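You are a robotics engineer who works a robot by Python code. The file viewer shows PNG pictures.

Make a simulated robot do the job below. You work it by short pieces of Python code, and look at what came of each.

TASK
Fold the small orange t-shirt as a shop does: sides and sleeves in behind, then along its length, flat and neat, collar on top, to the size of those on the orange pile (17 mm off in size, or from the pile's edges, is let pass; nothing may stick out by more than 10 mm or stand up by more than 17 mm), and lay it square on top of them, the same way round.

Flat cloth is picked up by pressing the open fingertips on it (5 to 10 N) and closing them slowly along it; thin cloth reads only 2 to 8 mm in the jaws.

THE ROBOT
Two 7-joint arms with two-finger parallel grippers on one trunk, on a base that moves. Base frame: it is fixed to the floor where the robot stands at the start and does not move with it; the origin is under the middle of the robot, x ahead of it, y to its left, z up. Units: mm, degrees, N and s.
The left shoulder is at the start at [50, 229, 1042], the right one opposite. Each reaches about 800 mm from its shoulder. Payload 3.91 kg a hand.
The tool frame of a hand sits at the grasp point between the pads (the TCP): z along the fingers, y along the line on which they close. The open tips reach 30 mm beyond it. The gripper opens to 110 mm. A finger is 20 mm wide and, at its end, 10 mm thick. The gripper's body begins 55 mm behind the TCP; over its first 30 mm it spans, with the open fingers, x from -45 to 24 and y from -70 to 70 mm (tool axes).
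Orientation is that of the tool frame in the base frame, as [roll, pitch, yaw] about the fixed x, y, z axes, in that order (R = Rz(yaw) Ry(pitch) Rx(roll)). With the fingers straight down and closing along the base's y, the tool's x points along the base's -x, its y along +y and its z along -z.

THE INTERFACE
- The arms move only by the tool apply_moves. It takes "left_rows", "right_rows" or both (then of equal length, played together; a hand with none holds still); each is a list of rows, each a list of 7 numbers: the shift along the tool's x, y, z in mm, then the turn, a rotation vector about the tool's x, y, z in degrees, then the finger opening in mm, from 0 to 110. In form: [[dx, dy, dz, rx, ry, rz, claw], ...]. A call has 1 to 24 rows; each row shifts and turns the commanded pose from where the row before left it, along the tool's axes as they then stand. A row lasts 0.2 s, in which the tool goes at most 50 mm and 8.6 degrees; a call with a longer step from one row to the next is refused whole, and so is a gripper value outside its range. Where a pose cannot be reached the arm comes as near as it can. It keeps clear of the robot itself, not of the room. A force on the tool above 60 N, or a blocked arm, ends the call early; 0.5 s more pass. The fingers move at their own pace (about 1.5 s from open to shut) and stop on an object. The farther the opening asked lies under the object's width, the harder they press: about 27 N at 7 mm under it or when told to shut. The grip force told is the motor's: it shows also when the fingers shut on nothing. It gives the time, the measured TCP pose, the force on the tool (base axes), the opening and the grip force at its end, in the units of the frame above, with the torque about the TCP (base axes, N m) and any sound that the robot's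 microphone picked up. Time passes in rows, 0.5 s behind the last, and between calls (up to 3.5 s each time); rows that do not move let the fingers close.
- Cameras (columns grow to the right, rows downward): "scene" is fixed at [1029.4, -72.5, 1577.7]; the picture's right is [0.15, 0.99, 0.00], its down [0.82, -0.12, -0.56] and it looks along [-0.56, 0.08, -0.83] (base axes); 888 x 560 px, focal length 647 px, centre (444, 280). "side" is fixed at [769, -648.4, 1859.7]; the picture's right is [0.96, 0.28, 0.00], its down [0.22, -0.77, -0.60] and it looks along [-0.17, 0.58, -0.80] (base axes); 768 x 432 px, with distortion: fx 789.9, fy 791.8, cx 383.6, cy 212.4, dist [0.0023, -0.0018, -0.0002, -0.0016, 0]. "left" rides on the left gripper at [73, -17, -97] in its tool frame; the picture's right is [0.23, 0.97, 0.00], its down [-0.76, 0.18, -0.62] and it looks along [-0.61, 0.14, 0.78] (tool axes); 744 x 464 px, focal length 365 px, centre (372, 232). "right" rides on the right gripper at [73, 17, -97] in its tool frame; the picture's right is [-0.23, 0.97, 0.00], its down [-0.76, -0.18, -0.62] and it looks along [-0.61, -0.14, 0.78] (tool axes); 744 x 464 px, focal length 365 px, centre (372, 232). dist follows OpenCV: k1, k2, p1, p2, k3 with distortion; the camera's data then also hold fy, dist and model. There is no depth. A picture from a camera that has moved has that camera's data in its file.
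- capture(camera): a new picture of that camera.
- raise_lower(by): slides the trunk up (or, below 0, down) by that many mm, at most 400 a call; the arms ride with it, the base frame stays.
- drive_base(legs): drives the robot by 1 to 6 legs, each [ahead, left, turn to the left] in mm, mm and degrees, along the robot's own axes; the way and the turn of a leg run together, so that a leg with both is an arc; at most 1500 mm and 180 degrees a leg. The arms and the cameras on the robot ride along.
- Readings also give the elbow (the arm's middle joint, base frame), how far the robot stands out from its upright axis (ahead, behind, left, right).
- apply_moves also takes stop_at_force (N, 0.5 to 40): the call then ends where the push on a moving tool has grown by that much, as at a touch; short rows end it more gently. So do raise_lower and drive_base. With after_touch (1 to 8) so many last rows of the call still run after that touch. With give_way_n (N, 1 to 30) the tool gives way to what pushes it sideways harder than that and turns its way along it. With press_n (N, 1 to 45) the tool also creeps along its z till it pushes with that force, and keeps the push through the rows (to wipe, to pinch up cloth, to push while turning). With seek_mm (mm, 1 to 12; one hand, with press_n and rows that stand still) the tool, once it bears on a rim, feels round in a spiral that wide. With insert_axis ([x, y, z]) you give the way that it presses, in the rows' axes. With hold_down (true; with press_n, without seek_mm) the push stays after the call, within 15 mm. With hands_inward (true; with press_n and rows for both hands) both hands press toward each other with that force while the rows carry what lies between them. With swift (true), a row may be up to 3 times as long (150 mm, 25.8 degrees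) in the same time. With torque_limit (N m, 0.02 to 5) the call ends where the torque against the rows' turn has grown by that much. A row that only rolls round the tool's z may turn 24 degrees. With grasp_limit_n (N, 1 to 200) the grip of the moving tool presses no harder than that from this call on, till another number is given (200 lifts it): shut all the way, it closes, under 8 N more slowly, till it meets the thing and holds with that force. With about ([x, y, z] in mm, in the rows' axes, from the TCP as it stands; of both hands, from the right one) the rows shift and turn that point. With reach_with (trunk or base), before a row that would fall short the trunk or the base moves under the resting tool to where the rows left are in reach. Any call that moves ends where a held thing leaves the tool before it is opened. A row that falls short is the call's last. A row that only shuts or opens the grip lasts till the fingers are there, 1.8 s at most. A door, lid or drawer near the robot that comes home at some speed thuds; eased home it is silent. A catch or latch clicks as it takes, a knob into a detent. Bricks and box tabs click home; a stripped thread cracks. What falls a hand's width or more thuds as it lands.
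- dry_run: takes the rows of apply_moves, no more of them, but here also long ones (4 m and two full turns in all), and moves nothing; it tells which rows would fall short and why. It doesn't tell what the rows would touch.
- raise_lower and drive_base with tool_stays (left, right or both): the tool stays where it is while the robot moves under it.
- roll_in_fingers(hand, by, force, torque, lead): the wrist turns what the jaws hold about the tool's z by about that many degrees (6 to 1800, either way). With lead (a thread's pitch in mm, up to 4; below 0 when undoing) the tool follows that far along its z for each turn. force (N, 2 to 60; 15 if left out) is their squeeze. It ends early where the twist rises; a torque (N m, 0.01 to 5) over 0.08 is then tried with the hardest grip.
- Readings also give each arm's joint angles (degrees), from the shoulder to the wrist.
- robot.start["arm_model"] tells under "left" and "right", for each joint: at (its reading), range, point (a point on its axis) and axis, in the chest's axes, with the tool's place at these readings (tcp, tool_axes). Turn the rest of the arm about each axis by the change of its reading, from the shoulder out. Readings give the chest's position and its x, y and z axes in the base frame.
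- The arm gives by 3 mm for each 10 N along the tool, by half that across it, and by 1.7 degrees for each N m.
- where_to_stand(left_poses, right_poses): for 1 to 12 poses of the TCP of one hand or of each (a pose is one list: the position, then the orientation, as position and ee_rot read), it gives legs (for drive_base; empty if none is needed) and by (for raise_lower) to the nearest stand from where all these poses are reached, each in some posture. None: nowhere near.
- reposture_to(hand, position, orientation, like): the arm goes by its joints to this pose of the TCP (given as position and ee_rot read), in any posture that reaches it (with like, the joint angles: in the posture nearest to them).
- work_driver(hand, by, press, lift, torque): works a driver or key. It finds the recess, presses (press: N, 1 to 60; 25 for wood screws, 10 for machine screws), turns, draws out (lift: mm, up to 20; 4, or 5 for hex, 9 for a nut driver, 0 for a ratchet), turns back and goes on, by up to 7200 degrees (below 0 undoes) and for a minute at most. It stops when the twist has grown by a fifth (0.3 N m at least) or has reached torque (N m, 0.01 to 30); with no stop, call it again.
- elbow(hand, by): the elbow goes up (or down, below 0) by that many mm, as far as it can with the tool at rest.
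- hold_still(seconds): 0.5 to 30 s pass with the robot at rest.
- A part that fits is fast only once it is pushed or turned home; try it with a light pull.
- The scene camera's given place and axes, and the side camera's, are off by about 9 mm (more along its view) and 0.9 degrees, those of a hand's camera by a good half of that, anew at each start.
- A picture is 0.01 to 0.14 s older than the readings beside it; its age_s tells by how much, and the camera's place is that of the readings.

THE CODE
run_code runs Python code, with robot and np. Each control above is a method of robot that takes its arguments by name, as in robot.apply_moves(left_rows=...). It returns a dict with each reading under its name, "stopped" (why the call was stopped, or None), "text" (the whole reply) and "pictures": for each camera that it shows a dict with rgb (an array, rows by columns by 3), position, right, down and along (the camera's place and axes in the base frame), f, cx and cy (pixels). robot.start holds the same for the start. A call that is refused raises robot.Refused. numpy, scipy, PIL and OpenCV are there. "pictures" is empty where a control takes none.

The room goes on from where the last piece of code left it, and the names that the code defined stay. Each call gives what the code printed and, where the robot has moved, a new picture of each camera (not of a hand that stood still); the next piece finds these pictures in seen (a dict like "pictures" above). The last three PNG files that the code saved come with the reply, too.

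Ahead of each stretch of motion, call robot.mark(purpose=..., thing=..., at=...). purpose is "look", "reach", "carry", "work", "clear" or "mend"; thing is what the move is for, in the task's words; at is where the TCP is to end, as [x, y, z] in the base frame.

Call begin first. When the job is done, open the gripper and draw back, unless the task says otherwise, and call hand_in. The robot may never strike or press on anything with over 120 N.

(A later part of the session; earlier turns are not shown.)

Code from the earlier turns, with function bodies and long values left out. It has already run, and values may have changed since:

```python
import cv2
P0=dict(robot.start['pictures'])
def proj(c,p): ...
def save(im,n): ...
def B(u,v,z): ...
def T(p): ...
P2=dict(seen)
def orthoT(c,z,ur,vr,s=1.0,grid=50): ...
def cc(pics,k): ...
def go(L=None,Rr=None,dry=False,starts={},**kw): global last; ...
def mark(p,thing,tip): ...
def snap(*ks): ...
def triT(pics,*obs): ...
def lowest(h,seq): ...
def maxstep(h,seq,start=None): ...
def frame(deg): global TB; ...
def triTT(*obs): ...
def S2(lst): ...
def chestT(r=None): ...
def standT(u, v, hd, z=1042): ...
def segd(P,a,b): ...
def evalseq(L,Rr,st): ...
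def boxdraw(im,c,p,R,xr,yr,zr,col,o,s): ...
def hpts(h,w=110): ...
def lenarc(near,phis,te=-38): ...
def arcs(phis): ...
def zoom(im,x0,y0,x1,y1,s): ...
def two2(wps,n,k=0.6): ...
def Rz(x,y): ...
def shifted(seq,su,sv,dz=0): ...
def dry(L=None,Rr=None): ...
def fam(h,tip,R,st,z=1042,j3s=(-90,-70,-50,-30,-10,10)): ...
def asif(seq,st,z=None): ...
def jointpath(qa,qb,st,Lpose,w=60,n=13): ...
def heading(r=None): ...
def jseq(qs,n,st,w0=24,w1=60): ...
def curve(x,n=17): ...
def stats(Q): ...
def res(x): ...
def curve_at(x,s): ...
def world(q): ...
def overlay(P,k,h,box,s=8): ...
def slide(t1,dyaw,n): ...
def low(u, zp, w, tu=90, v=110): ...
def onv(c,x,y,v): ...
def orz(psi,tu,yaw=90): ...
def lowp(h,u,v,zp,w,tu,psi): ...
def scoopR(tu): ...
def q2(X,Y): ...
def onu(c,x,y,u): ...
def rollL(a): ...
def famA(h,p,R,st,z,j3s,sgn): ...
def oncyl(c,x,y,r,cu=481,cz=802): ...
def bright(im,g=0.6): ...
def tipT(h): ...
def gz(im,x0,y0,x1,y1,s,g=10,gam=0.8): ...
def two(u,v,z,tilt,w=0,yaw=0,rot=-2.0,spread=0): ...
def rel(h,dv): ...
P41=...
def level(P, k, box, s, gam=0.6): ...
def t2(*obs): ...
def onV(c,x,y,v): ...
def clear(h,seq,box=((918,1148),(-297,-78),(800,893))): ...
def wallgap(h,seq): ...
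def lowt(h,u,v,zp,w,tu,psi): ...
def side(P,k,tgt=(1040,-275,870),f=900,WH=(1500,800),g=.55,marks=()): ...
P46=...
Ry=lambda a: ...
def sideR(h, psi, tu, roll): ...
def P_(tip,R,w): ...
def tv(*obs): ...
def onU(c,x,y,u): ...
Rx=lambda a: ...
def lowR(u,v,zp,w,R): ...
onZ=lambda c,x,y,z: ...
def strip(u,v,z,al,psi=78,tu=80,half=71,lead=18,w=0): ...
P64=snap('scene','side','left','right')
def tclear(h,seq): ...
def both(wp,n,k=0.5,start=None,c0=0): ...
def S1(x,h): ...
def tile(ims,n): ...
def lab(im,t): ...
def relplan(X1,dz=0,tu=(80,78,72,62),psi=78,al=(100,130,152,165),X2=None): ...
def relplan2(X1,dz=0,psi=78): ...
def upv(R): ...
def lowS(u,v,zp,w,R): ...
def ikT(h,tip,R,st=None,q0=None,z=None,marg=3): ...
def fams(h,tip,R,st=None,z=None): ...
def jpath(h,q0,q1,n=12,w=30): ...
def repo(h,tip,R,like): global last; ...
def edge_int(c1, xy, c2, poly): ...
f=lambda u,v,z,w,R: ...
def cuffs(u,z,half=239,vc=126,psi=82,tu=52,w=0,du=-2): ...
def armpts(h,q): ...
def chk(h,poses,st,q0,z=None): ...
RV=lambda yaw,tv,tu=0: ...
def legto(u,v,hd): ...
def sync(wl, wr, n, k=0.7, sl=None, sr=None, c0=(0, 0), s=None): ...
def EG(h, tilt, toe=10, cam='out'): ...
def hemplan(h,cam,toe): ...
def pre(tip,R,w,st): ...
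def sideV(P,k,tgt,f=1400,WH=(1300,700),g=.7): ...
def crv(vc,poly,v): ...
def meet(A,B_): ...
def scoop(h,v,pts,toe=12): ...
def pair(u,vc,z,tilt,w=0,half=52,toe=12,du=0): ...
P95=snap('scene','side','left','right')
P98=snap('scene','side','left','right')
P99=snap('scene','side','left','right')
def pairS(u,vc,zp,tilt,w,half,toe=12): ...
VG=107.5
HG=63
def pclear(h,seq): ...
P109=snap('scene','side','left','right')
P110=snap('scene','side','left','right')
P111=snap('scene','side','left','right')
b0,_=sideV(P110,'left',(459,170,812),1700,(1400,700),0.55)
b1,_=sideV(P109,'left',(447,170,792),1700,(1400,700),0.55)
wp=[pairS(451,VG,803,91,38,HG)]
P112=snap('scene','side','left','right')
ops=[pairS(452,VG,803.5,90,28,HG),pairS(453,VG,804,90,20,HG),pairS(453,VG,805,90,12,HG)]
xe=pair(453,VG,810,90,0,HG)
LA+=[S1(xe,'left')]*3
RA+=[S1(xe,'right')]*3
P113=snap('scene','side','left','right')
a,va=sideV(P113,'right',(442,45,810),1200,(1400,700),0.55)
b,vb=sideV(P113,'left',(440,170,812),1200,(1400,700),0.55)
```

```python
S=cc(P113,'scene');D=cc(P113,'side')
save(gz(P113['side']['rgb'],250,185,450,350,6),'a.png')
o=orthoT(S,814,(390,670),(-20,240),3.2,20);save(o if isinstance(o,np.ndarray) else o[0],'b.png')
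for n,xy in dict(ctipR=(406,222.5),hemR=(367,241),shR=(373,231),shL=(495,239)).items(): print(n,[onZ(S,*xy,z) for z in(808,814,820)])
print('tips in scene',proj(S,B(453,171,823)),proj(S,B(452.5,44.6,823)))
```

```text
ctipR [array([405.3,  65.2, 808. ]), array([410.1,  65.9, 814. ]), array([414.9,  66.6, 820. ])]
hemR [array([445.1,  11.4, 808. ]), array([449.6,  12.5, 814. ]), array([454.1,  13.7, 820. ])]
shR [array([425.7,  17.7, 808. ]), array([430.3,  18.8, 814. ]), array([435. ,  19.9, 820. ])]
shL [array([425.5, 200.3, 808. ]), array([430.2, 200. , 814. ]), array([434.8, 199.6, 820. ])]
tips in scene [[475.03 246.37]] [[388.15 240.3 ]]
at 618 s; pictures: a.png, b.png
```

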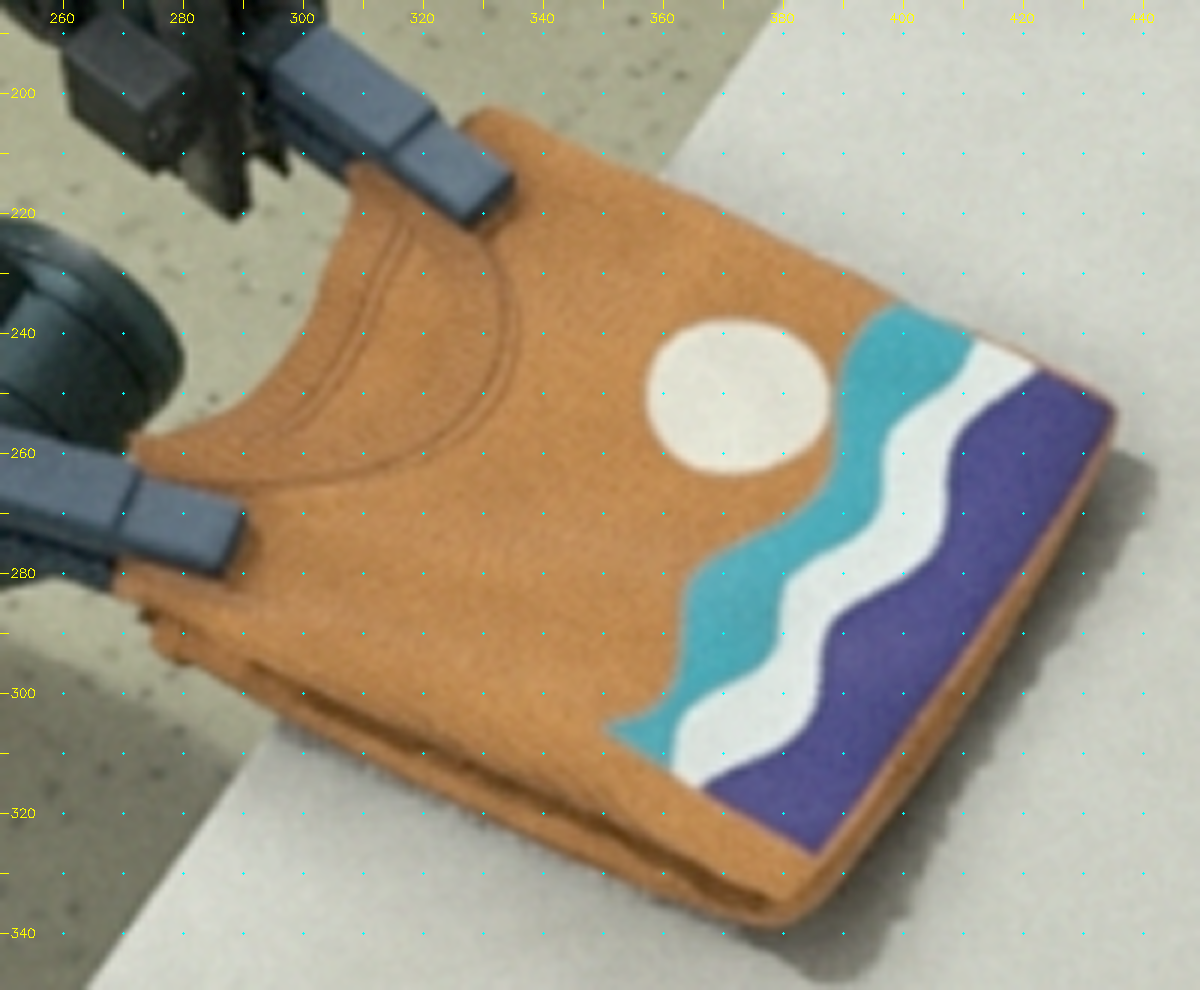

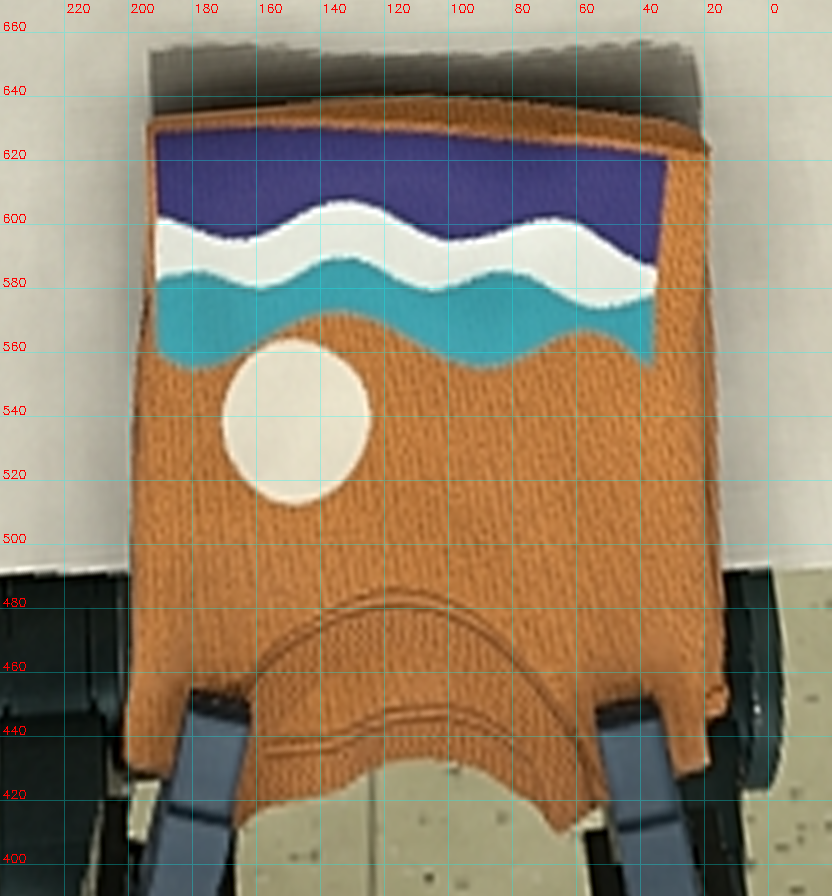

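```python
save(gz(P113['side']['rgb'],255,195,345,300,10),'a.png');save(gz(P113['scene']['rgb'],360,205,505,270,9),'b.png')
print('tipR',triT(P113,('scene',406,222.5),('side',271.3,256.7)))
print('shR',triT(P113,('scene',373,231),('side',268,282)))
print('shL',triT(P113,('scene',494.5,238.5),('side',329.5,202.5)))
print('purpleR',triT(P113,('scene',364,345),('side',385.5,326.5)))
print('purpleL',triT(P113,('scene',484.5,359),('side',435,253)))
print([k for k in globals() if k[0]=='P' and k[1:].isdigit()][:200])
```

```text
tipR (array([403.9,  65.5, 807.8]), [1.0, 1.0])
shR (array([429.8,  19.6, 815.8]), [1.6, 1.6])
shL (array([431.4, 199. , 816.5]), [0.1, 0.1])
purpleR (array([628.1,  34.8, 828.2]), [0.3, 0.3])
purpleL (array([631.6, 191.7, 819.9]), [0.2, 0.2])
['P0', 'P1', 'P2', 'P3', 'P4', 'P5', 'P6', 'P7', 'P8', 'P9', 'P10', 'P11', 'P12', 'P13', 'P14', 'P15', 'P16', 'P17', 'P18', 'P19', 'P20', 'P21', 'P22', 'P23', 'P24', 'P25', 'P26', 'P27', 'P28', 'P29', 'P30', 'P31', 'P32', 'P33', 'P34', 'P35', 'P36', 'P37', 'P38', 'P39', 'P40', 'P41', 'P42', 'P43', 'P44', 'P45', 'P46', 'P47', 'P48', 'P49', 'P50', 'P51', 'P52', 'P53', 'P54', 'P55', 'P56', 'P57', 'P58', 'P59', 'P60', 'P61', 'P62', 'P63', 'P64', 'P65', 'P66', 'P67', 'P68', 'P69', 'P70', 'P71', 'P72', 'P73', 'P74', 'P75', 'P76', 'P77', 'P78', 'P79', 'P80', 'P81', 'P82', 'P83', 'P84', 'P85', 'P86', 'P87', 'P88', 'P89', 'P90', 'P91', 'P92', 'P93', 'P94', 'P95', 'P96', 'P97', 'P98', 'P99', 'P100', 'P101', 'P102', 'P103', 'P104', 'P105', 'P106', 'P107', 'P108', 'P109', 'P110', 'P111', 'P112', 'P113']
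at 618 s; pictures: a.png, b.png
```

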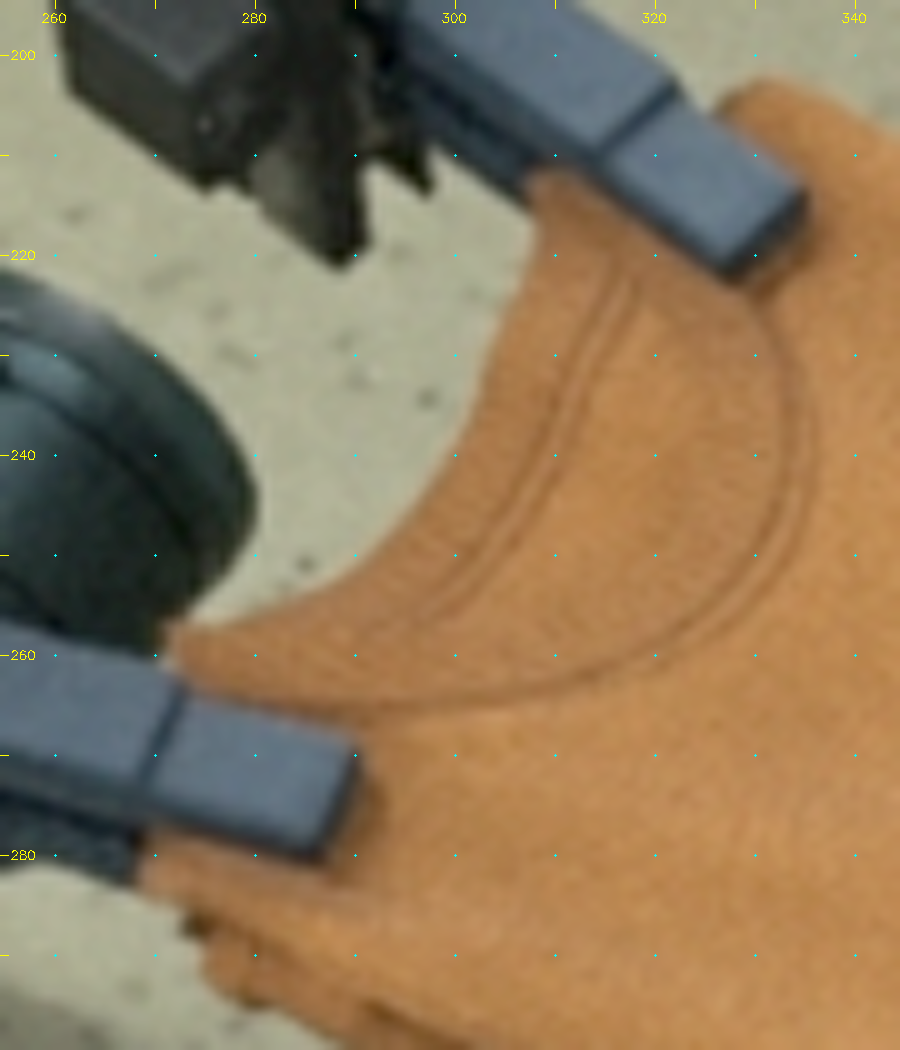

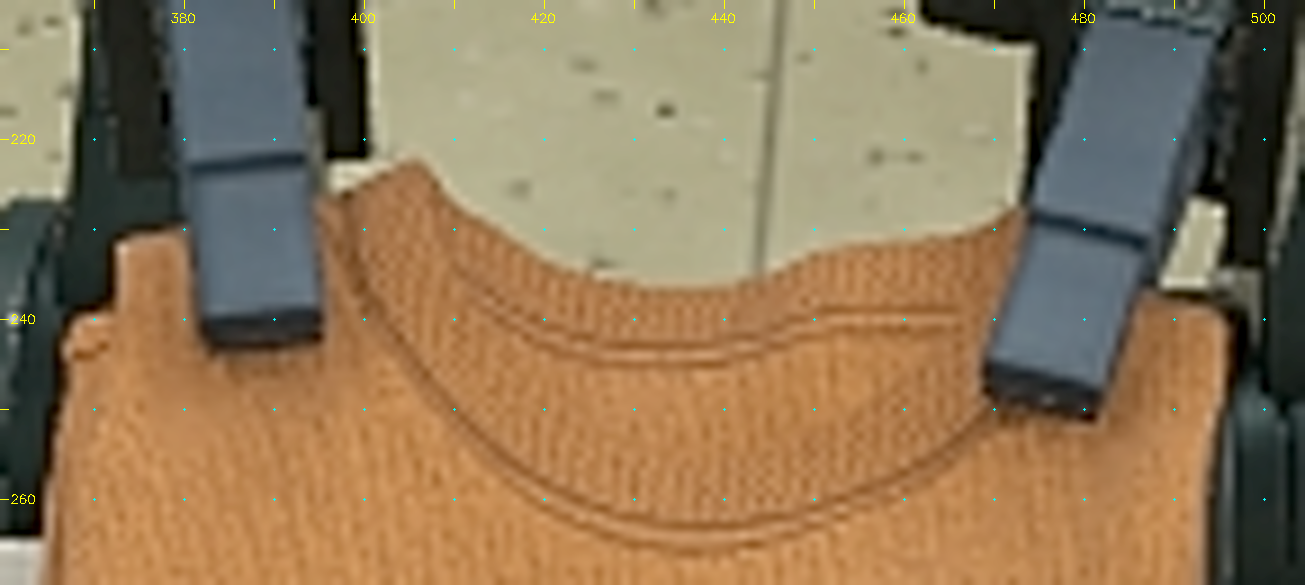

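```python
corn=[B(925,-96,862),B(925,-277,862),B(1140,-96,862),B(1140,-277,862)]
res=[]
for i in range(114):
    P=globals()['P%d'%i]
    if not isinstance(P,dict): continue
    for k in('left','right'):
        if k not in P: continue
        c=cc(P,k);d=(np.array(corn)-np.array(c['position']))@np.array(c['along'])
        if d.min()<30: continue
        q=proj(c,corn)
        if (q[:,0]>0).all() and (q[:,0]<744).all() and (q[:,1]>0).all() and (q[:,1]<330).all():
            area=cv2.contourArea(q[[0,1,3,2]].astype(np.float32));res.append((i,k,round(area),T(c['position']).round()))
for r in res: print(r)
```

```text
(2, 'right', 24604, array([ 743., -130., 1111.]))
(15, 'right', 1733, array([426., 314., 973.]))
(16, 'right', 1733, array([426., 314., 973.]))
(20, 'right', 165, array([311., 183., 847.]))
(21, 'right', 734, array([344., 183., 802.]))
(22, 'right', 233, array([333., 182., 842.]))
(41, 'right', 21022, array([ 786., -333.,  939.]))
(46, 'left', 61305, array([ 936., -231., 1163.]))
(64, 'left', 7516, array([ 738.,  300., 1390.]))
(65, 'left', 7514, array([ 738.,  300., 1390.]))
(90, 'left', 763, array([321., 268., 786.]))
(91, 'left', 368, array([366., 263., 830.]))
(92, 'left', 332, array([362., 262., 833.]))
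(93, 'left', 5596, array([ 571.,  259., 1079.]))
(98, 'left', 532, array([326., 258., 811.]))
(99, 'left', 336, array([366., 257., 833.]))
(108, 'left', 848, array([309., 265., 775.]))
(109, 'left', 719, array([354., 266., 798.]))
(110, 'left', 610, array([368., 267., 809.]))
(111, 'left', 605, array([353., 266., 807.]))
(112, 'left', 616, array([345., 266., 806.]))
(113, 'left', 711, array([346., 266., 796.]))
at 618 s; pictures: none, as the robot has not moved
```

```python
save(gz(P2['right']['rgb'],0,0,744,400,2,20),'a.png')
save(gz(P41['right']['rgb'],0,0,744,400,2,20),'b.png')
save(gz(P46['left']['rgb'],0,0,744,400,2,20),'c.png')
for i in list(range(0,6))+list(range(38,68)):
    P=globals()['P%d'%i]
    print(i,{k:T(P[k]['position']).round().tolist() for k in('left','right') if k in P})
```

```text
0 {'left': [297.0, 219.0, 1133.0], 'right': [279.0, -39.0, 1173.0]}
1 {'left': [586.0, 310.0, 1133.0], 'right': [511.0, 63.0, 1173.0]}
2 {'left': [586.0, 310.0, 1133.0], 'right': [743.0, -134.0, 1112.0]}
3 {'left': [501.0, 304.0, 945.0], 'right': [581.0, 34.0, 943.0]}
4 {'left': [604.0, 304.0, 1036.0], 'right': [645.0, 51.0, 980.0]}
5 {'left': [739.0, 285.0, 1009.0], 'right': [737.0, 52.0, 980.0]}
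38 {'left': [1009.0, -135.0, 1134.0], 'right': [997.0, -326.0, 1110.0]}
39 {'left': [917.0, -133.0, 1038.0], 'right': [917.0, -327.0, 1014.0]}
40 {'left': [859.0, -141.0, 942.0], 'right': [870.0, -334.0, 914.0]}
41 {'left': [778.0, -142.0, 970.0], 'right': [788.0, -332.0, 943.0]}
42 {'left': [829.0, -91.0, 1112.0], 'right': [927.0, -282.0, 1152.0]}
43 {'left': [828.0, -91.0, 1112.0], 'right': [1068.0, -432.0, 938.0]}
44 {'left': [828.0, -91.0, 1111.0], 'right': [1067.0, -394.0, 916.0]}
45 {'left': [828.0, -91.0, 1111.0], 'right': [1059.0, -440.0, 937.0]}
46 {'left': [936.0, -227.0, 1166.0], 'right': [1059.0, -440.0, 937.0]}
47 {'left': [766.0, -219.0, 951.0], 'right': [1020.0, -432.0, 923.0]}
48 {'left': [766.0, -219.0, 951.0], 'right': [1023.0, -390.0, 916.0]}
49 {'left': [766.0, -219.0, 951.0], 'right': [1023.0, -392.0, 904.0]}
50 {'left': [767.0, -208.0, 957.0], 'right': [1042.0, -385.0, 969.0]}
51 {'left': [767.0, -208.0, 958.0], 'right': [1029.0, -390.0, 936.0]}
52 {'left': [774.0, -231.0, 1015.0], 'right': [1038.0, -390.0, 958.0]}
53 {'left': [841.0, -258.0, 1012.0], 'right': [1039.0, -390.0, 958.0]}
54 {'left': [856.0, -226.0, 1046.0], 'right': [1030.0, -438.0, 909.0]}
55 {'left': [855.0, -226.0, 1046.0], 'right': [1041.0, -368.0, 919.0]}
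56 {'left': [855.0, -226.0, 1046.0], 'right': [1033.0, -436.0, 949.0]}
57 {'left': [855.0, -226.0, 1045.0], 'right': [1043.0, -381.0, 929.0]}
58 {'left': [891.0, 29.0, 956.0], 'right': [1042.0, -381.0, 927.0]}
59 {'left': [889.0, -20.0, 976.0], 'right': [1042.0, -381.0, 927.0]}
60 {'left': [848.0, 1.0, 960.0], 'right': [1042.0, -381.0, 927.0]}
61 {'left': [879.0, -18.0, 966.0], 'right': [1042.0, -381.0, 927.0]}
62 {'left': [877.0, -29.0, 952.0], 'right': [1042.0, -381.0, 927.0]}
63 {'left': [897.0, 5.0, 1391.0], 'right': [861.0, -383.0, 1211.0]}
64 {'left': [741.0, 303.0, 1391.0], 'right': [701.0, -84.0, 1212.0]}
65 {'left': [741.0, 303.0, 1391.0], 'right': [701.0, -84.0, 1212.0]}
66 {'left': [463.0, 310.0, 1057.0], 'right': [391.0, -77.0, 887.0]}
67 {'left': [678.0, 318.0, 919.0], 'right': [495.0, -50.0, 895.0]}
at 618 s; pictures: a.png, b.png, c.png
```

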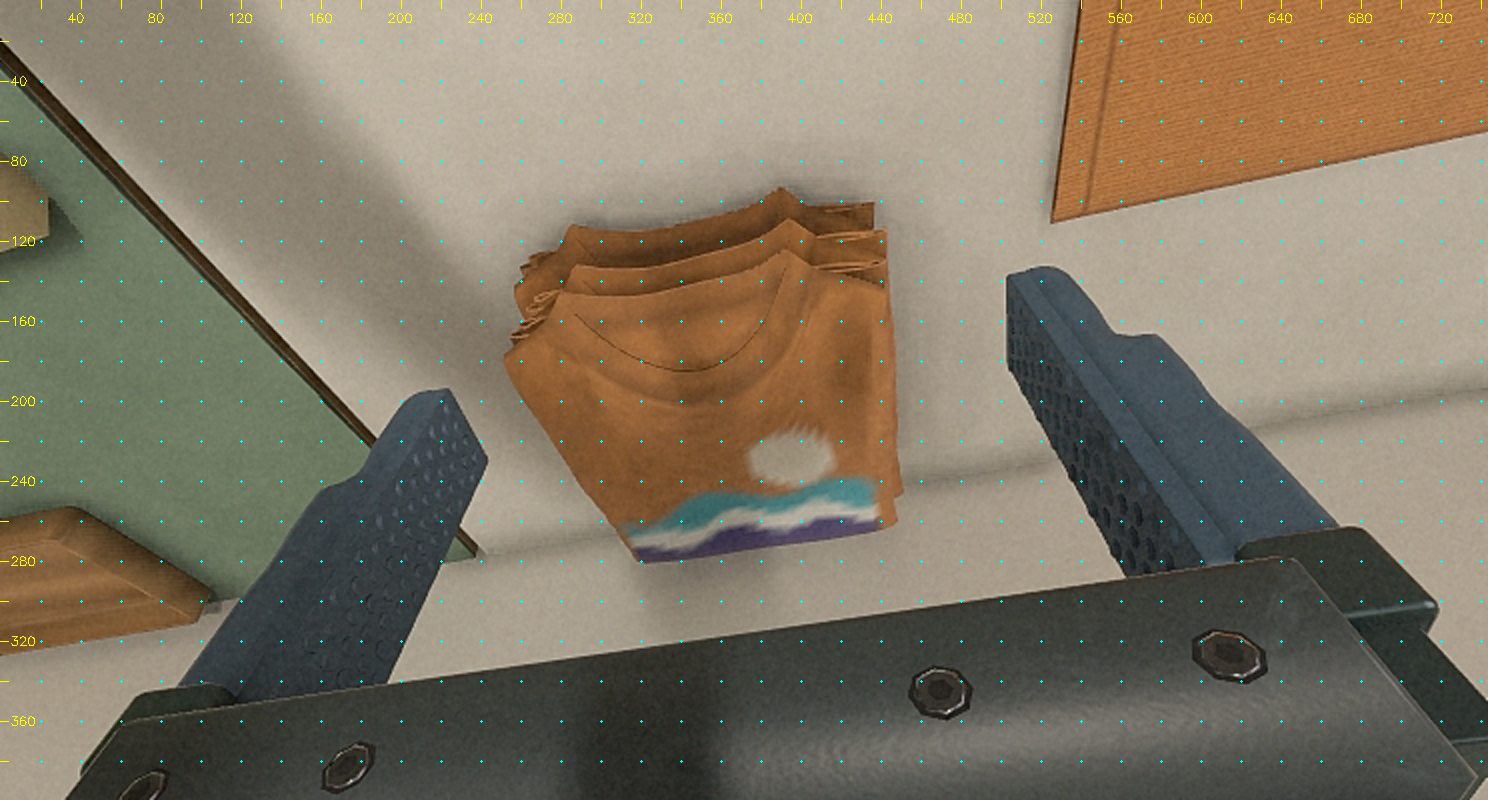

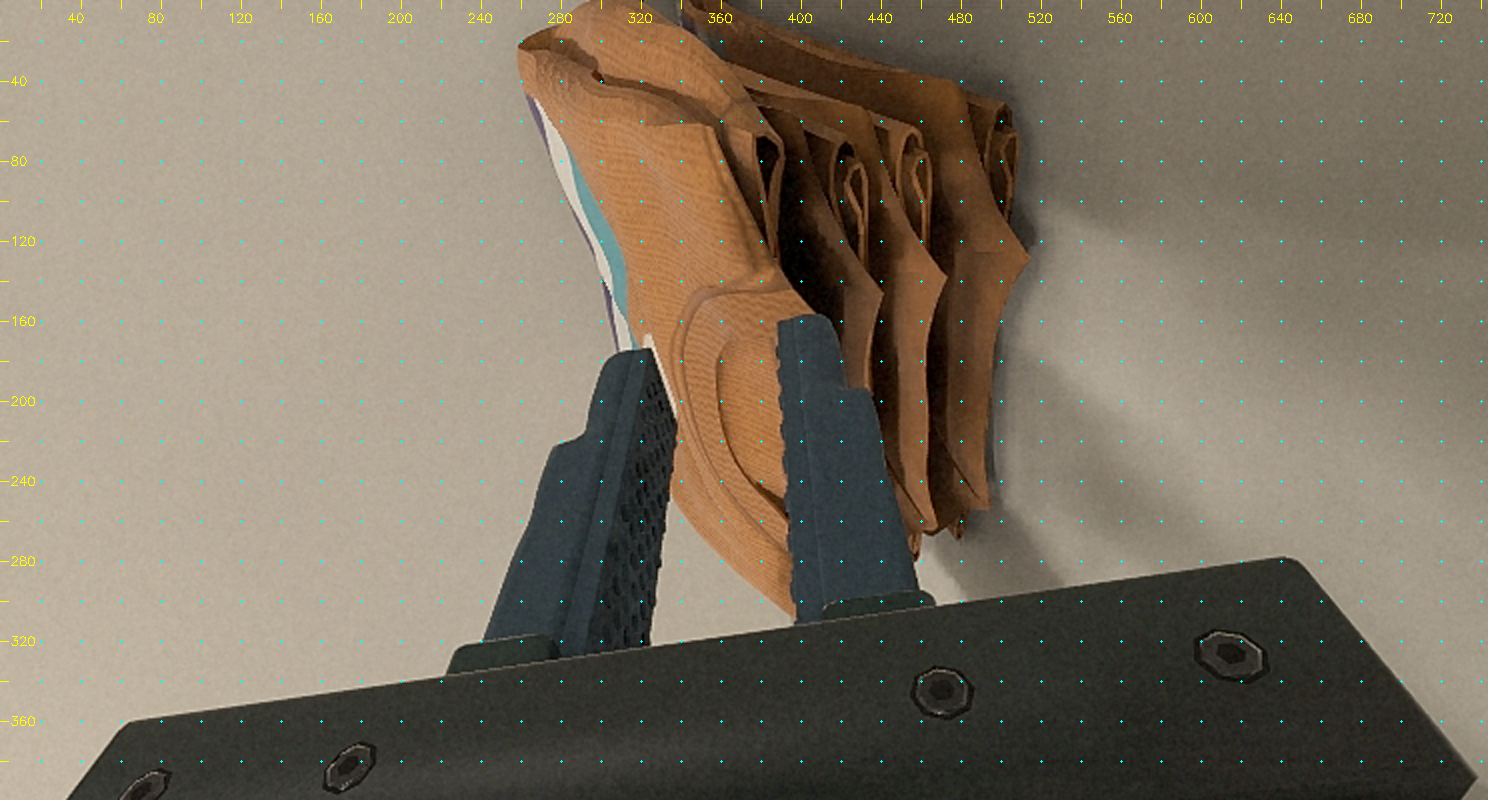

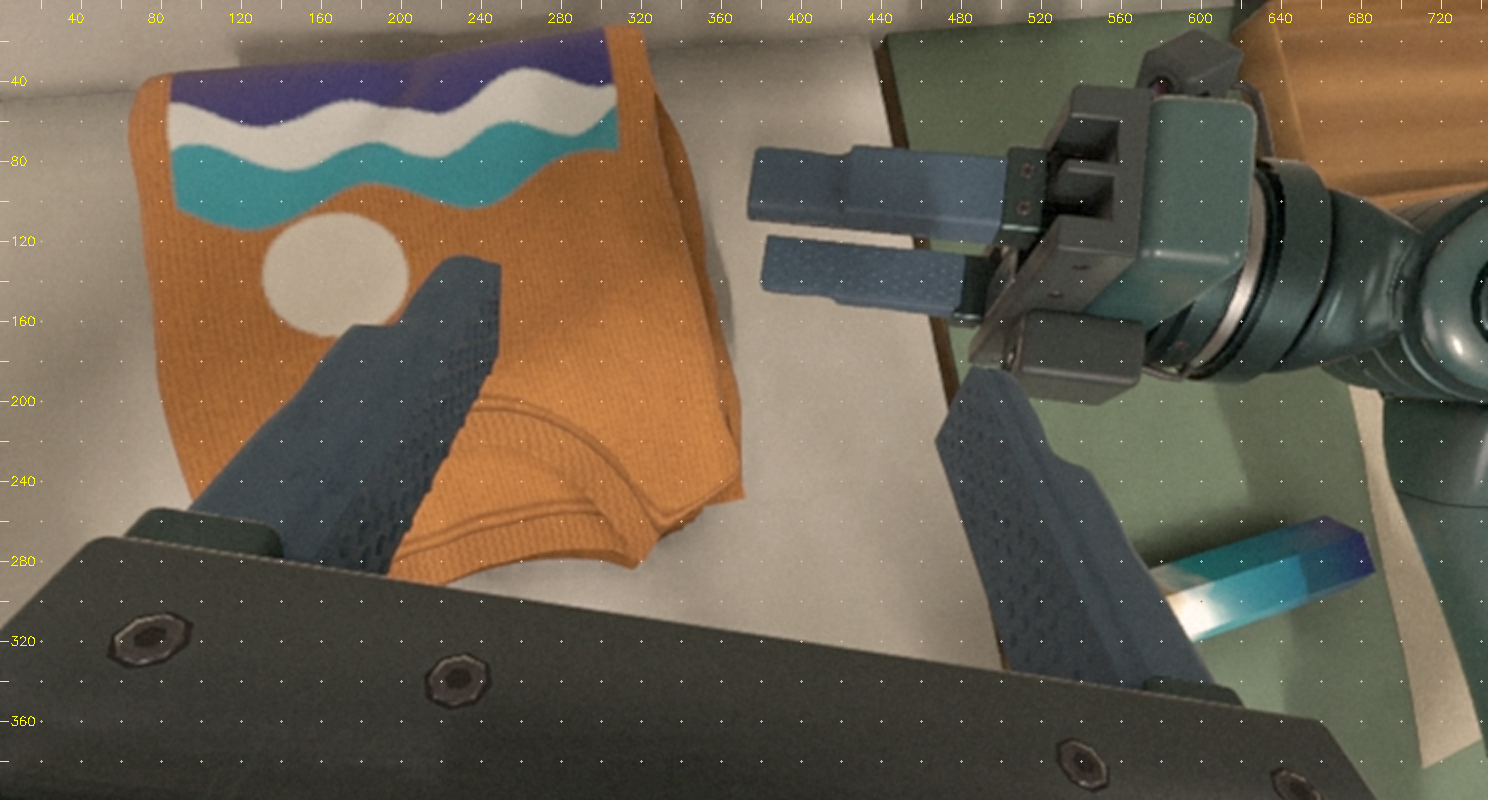

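```python
c2=cc(P2,'right')
o=orthoT(c2,861,(900,1180),(-315,-55),3.2,20);o=o if isinstance(o,np.ndarray) else o[0]
o2=orthoT(cc(P113,'scene'),824,(390,670),(-20,240),3.2,20);o2=o2 if isinstance(o2,np.ndarray) else o2[0]
save(np.hstack([bright(o,.7),o2]),'a.png')
c64=cc(P64,'left')
o=orthoT(c64,861,(900,1180),(-315,-55),3.2,20);o=o if isinstance(o,np.ndarray) else o[0]
save(bright(o,.7),'b.png')
save(gz(P64['left']['rgb'],0,0,744,400,2,20),'c.png')
```

```text
at 618 s; pictures: a.png, b.png, c.png
```

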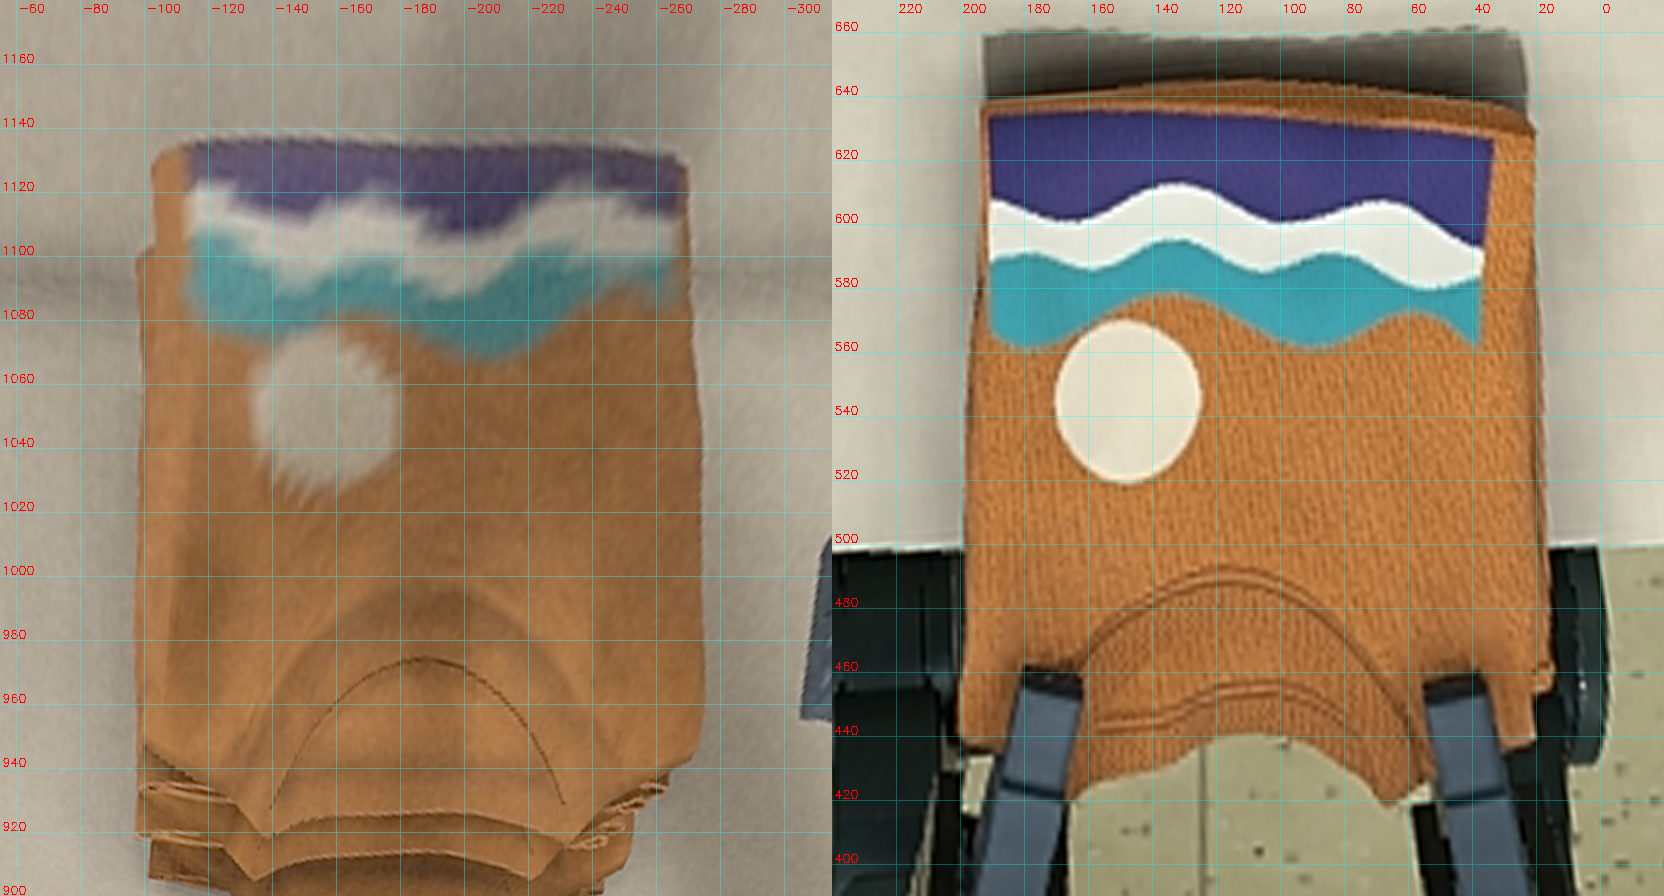

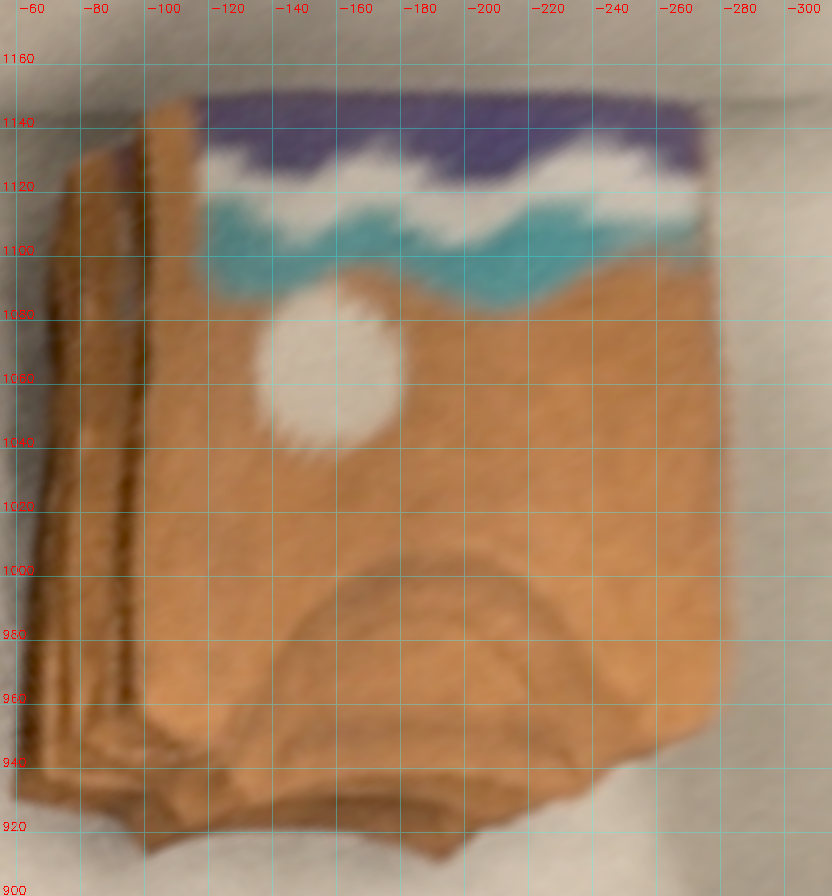

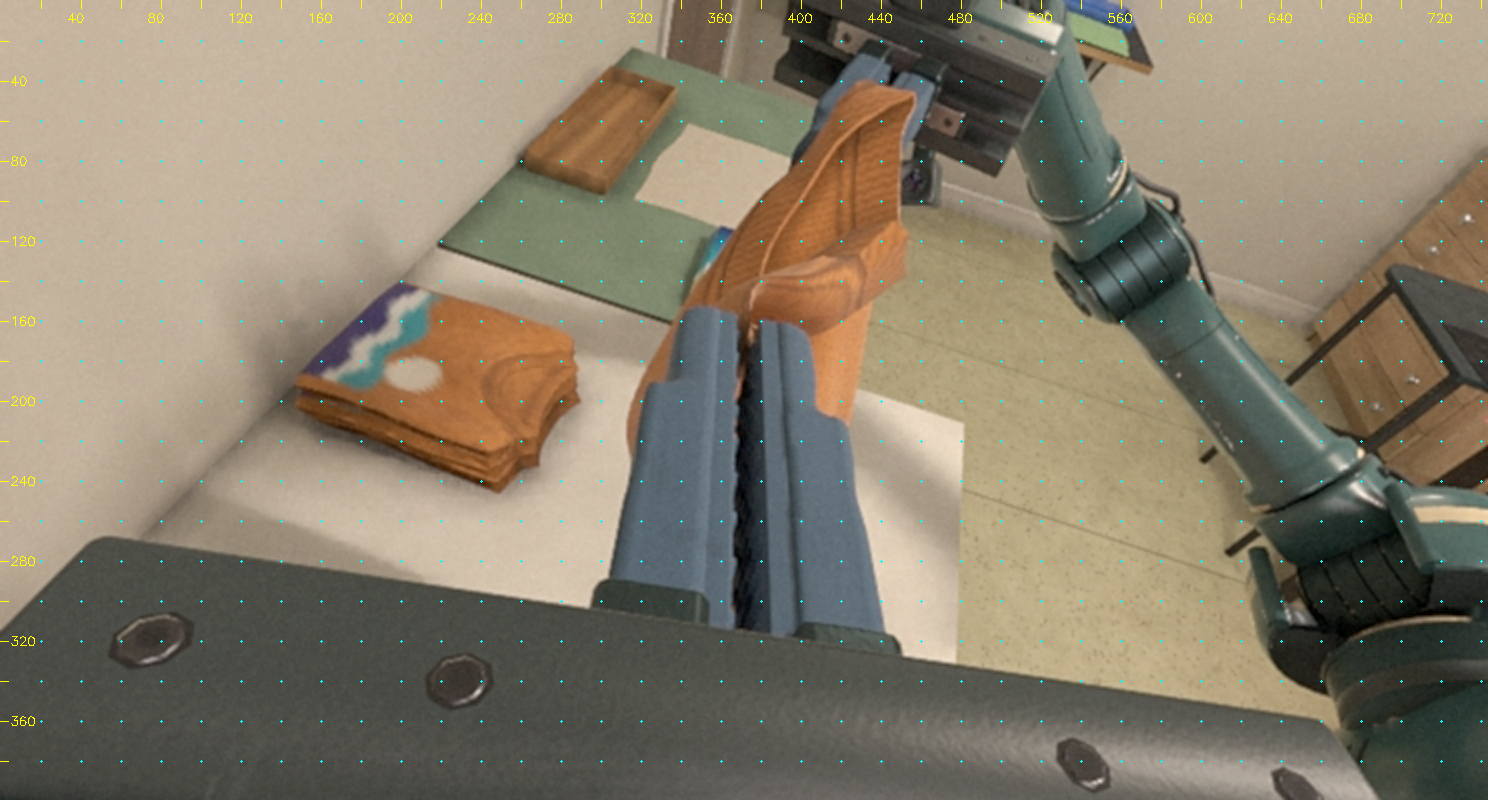

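```python
print('sun',triT(P113,('scene',455.5,298.5),('side',372.7,250.3)))
o=orthoT(cc(P0,'scene'),803,(440,900),(-250,520),1.9,20);o=o if isinstance(o,np.ndarray) else o[0];save(o,'a.png')
ims=[]
for i in range(84,101):
    P=globals()['P%d'%i]
    if 'scene' in P:
        im=P['scene']['rgb'][150:560,250:650].copy();cv2.putText(im,str(i),(5,25),0,.9,(255,0,0),2);ims.append(im)
while len(ims)%5: ims.append(ims[0]*0)
save(np.vstack([np.hstack(ims[i:i+5]) for i in range(0,len(ims),5)]),'b.png')
```

```text
sun (array([542.4, 148.4, 820. ]), [0.0, 0.0])
at 618 s; pictures: a.png, b.png
```

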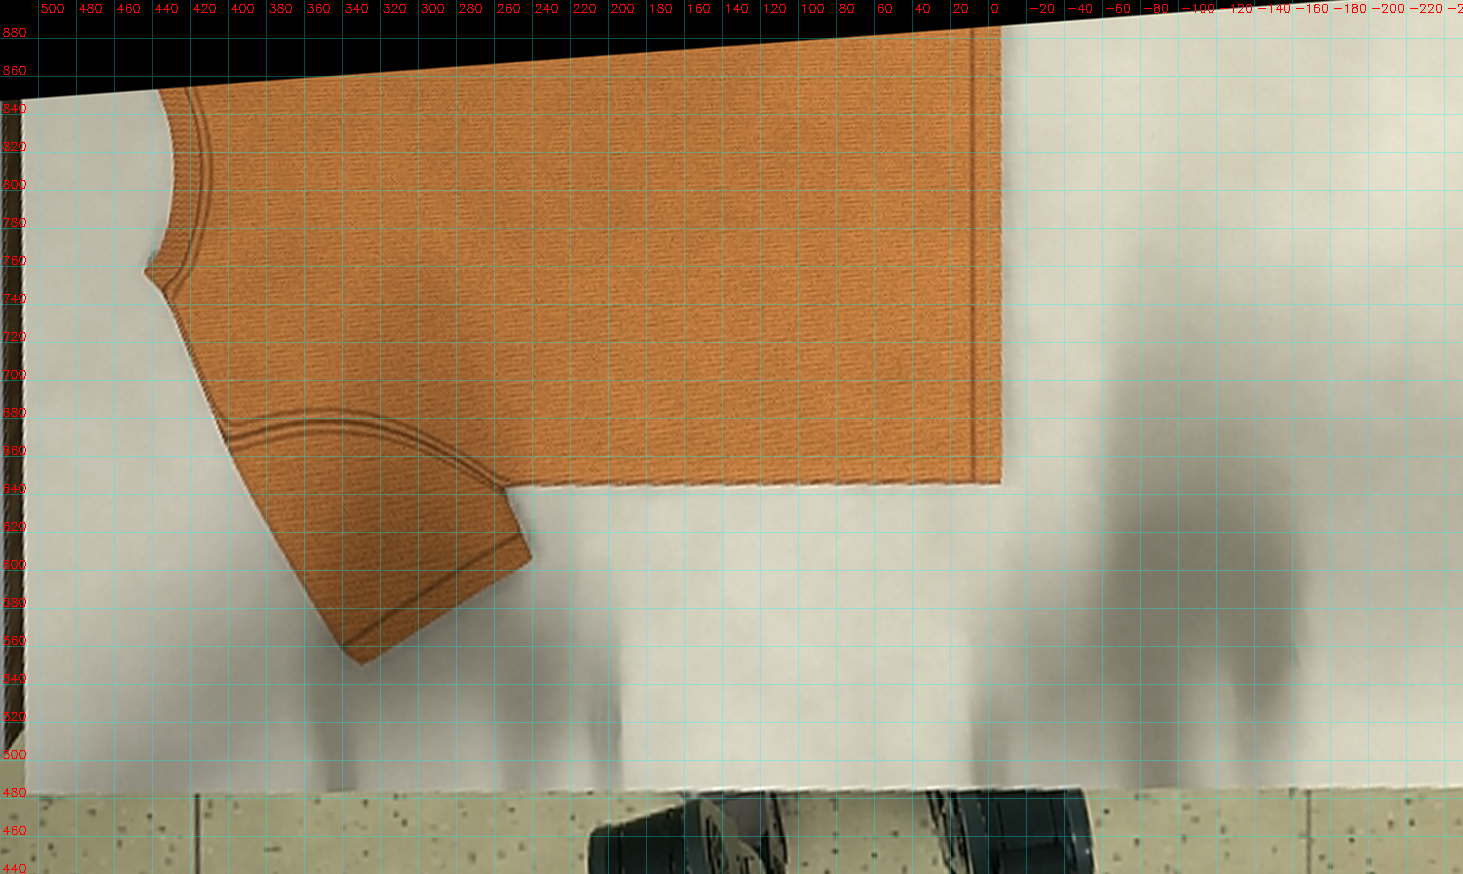

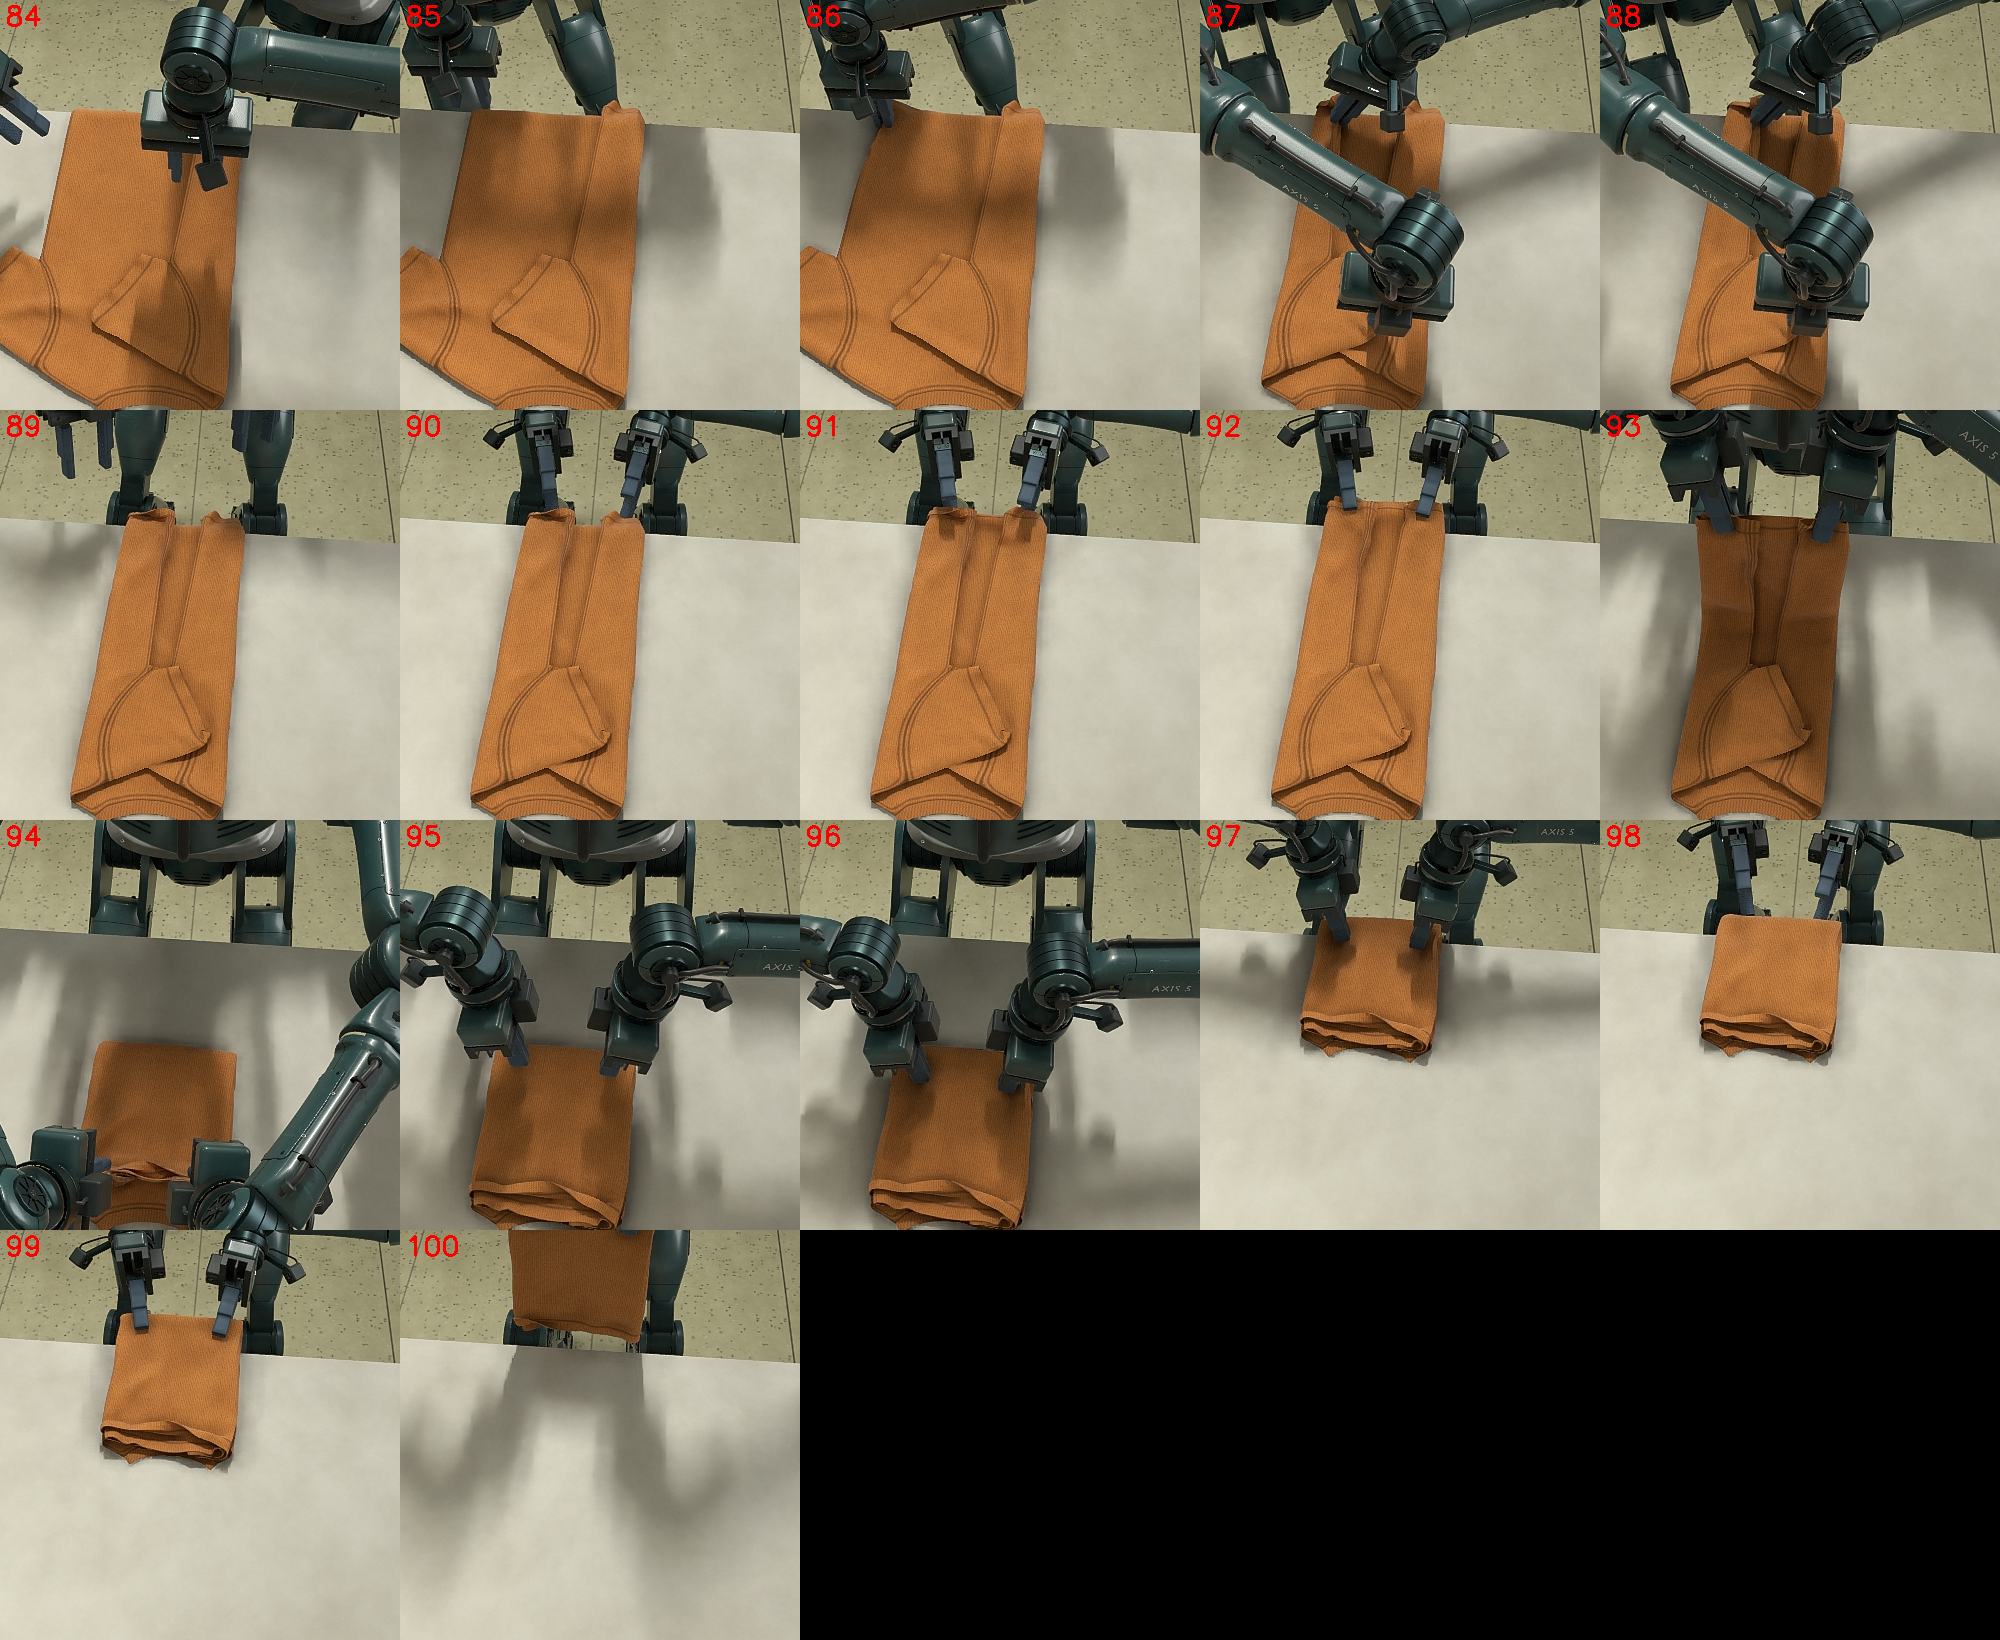

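```python
def O(P,k,z,ur,vr,s=3,g=20):
    o=orthoT(cc(P,k),z,ur,vr,s,g);return o if isinstance(o,np.ndarray) else o[0]
save(np.hstack([O(P95,'scene',812,(620,900),(-10,230)),O(P99,'scene',808,(420,700),(-10,230))]),'a.png')
save(np.hstack([gz(P95['side']['rgb'],370,230,620,432,3.5),gz(P99['side']['rgb'],250,170,500,372,3.5)]),'b.png')
a,_=sideV(P98,'right',(465,70,800),1000,(1200,500));b,_=sideV(P98,'left',(465,145,800),1000,(1200,500))
save(np.vstack([a,b]),'c.png')
```

```text
at 618 s; pictures: a.png, b.png, c.png
```

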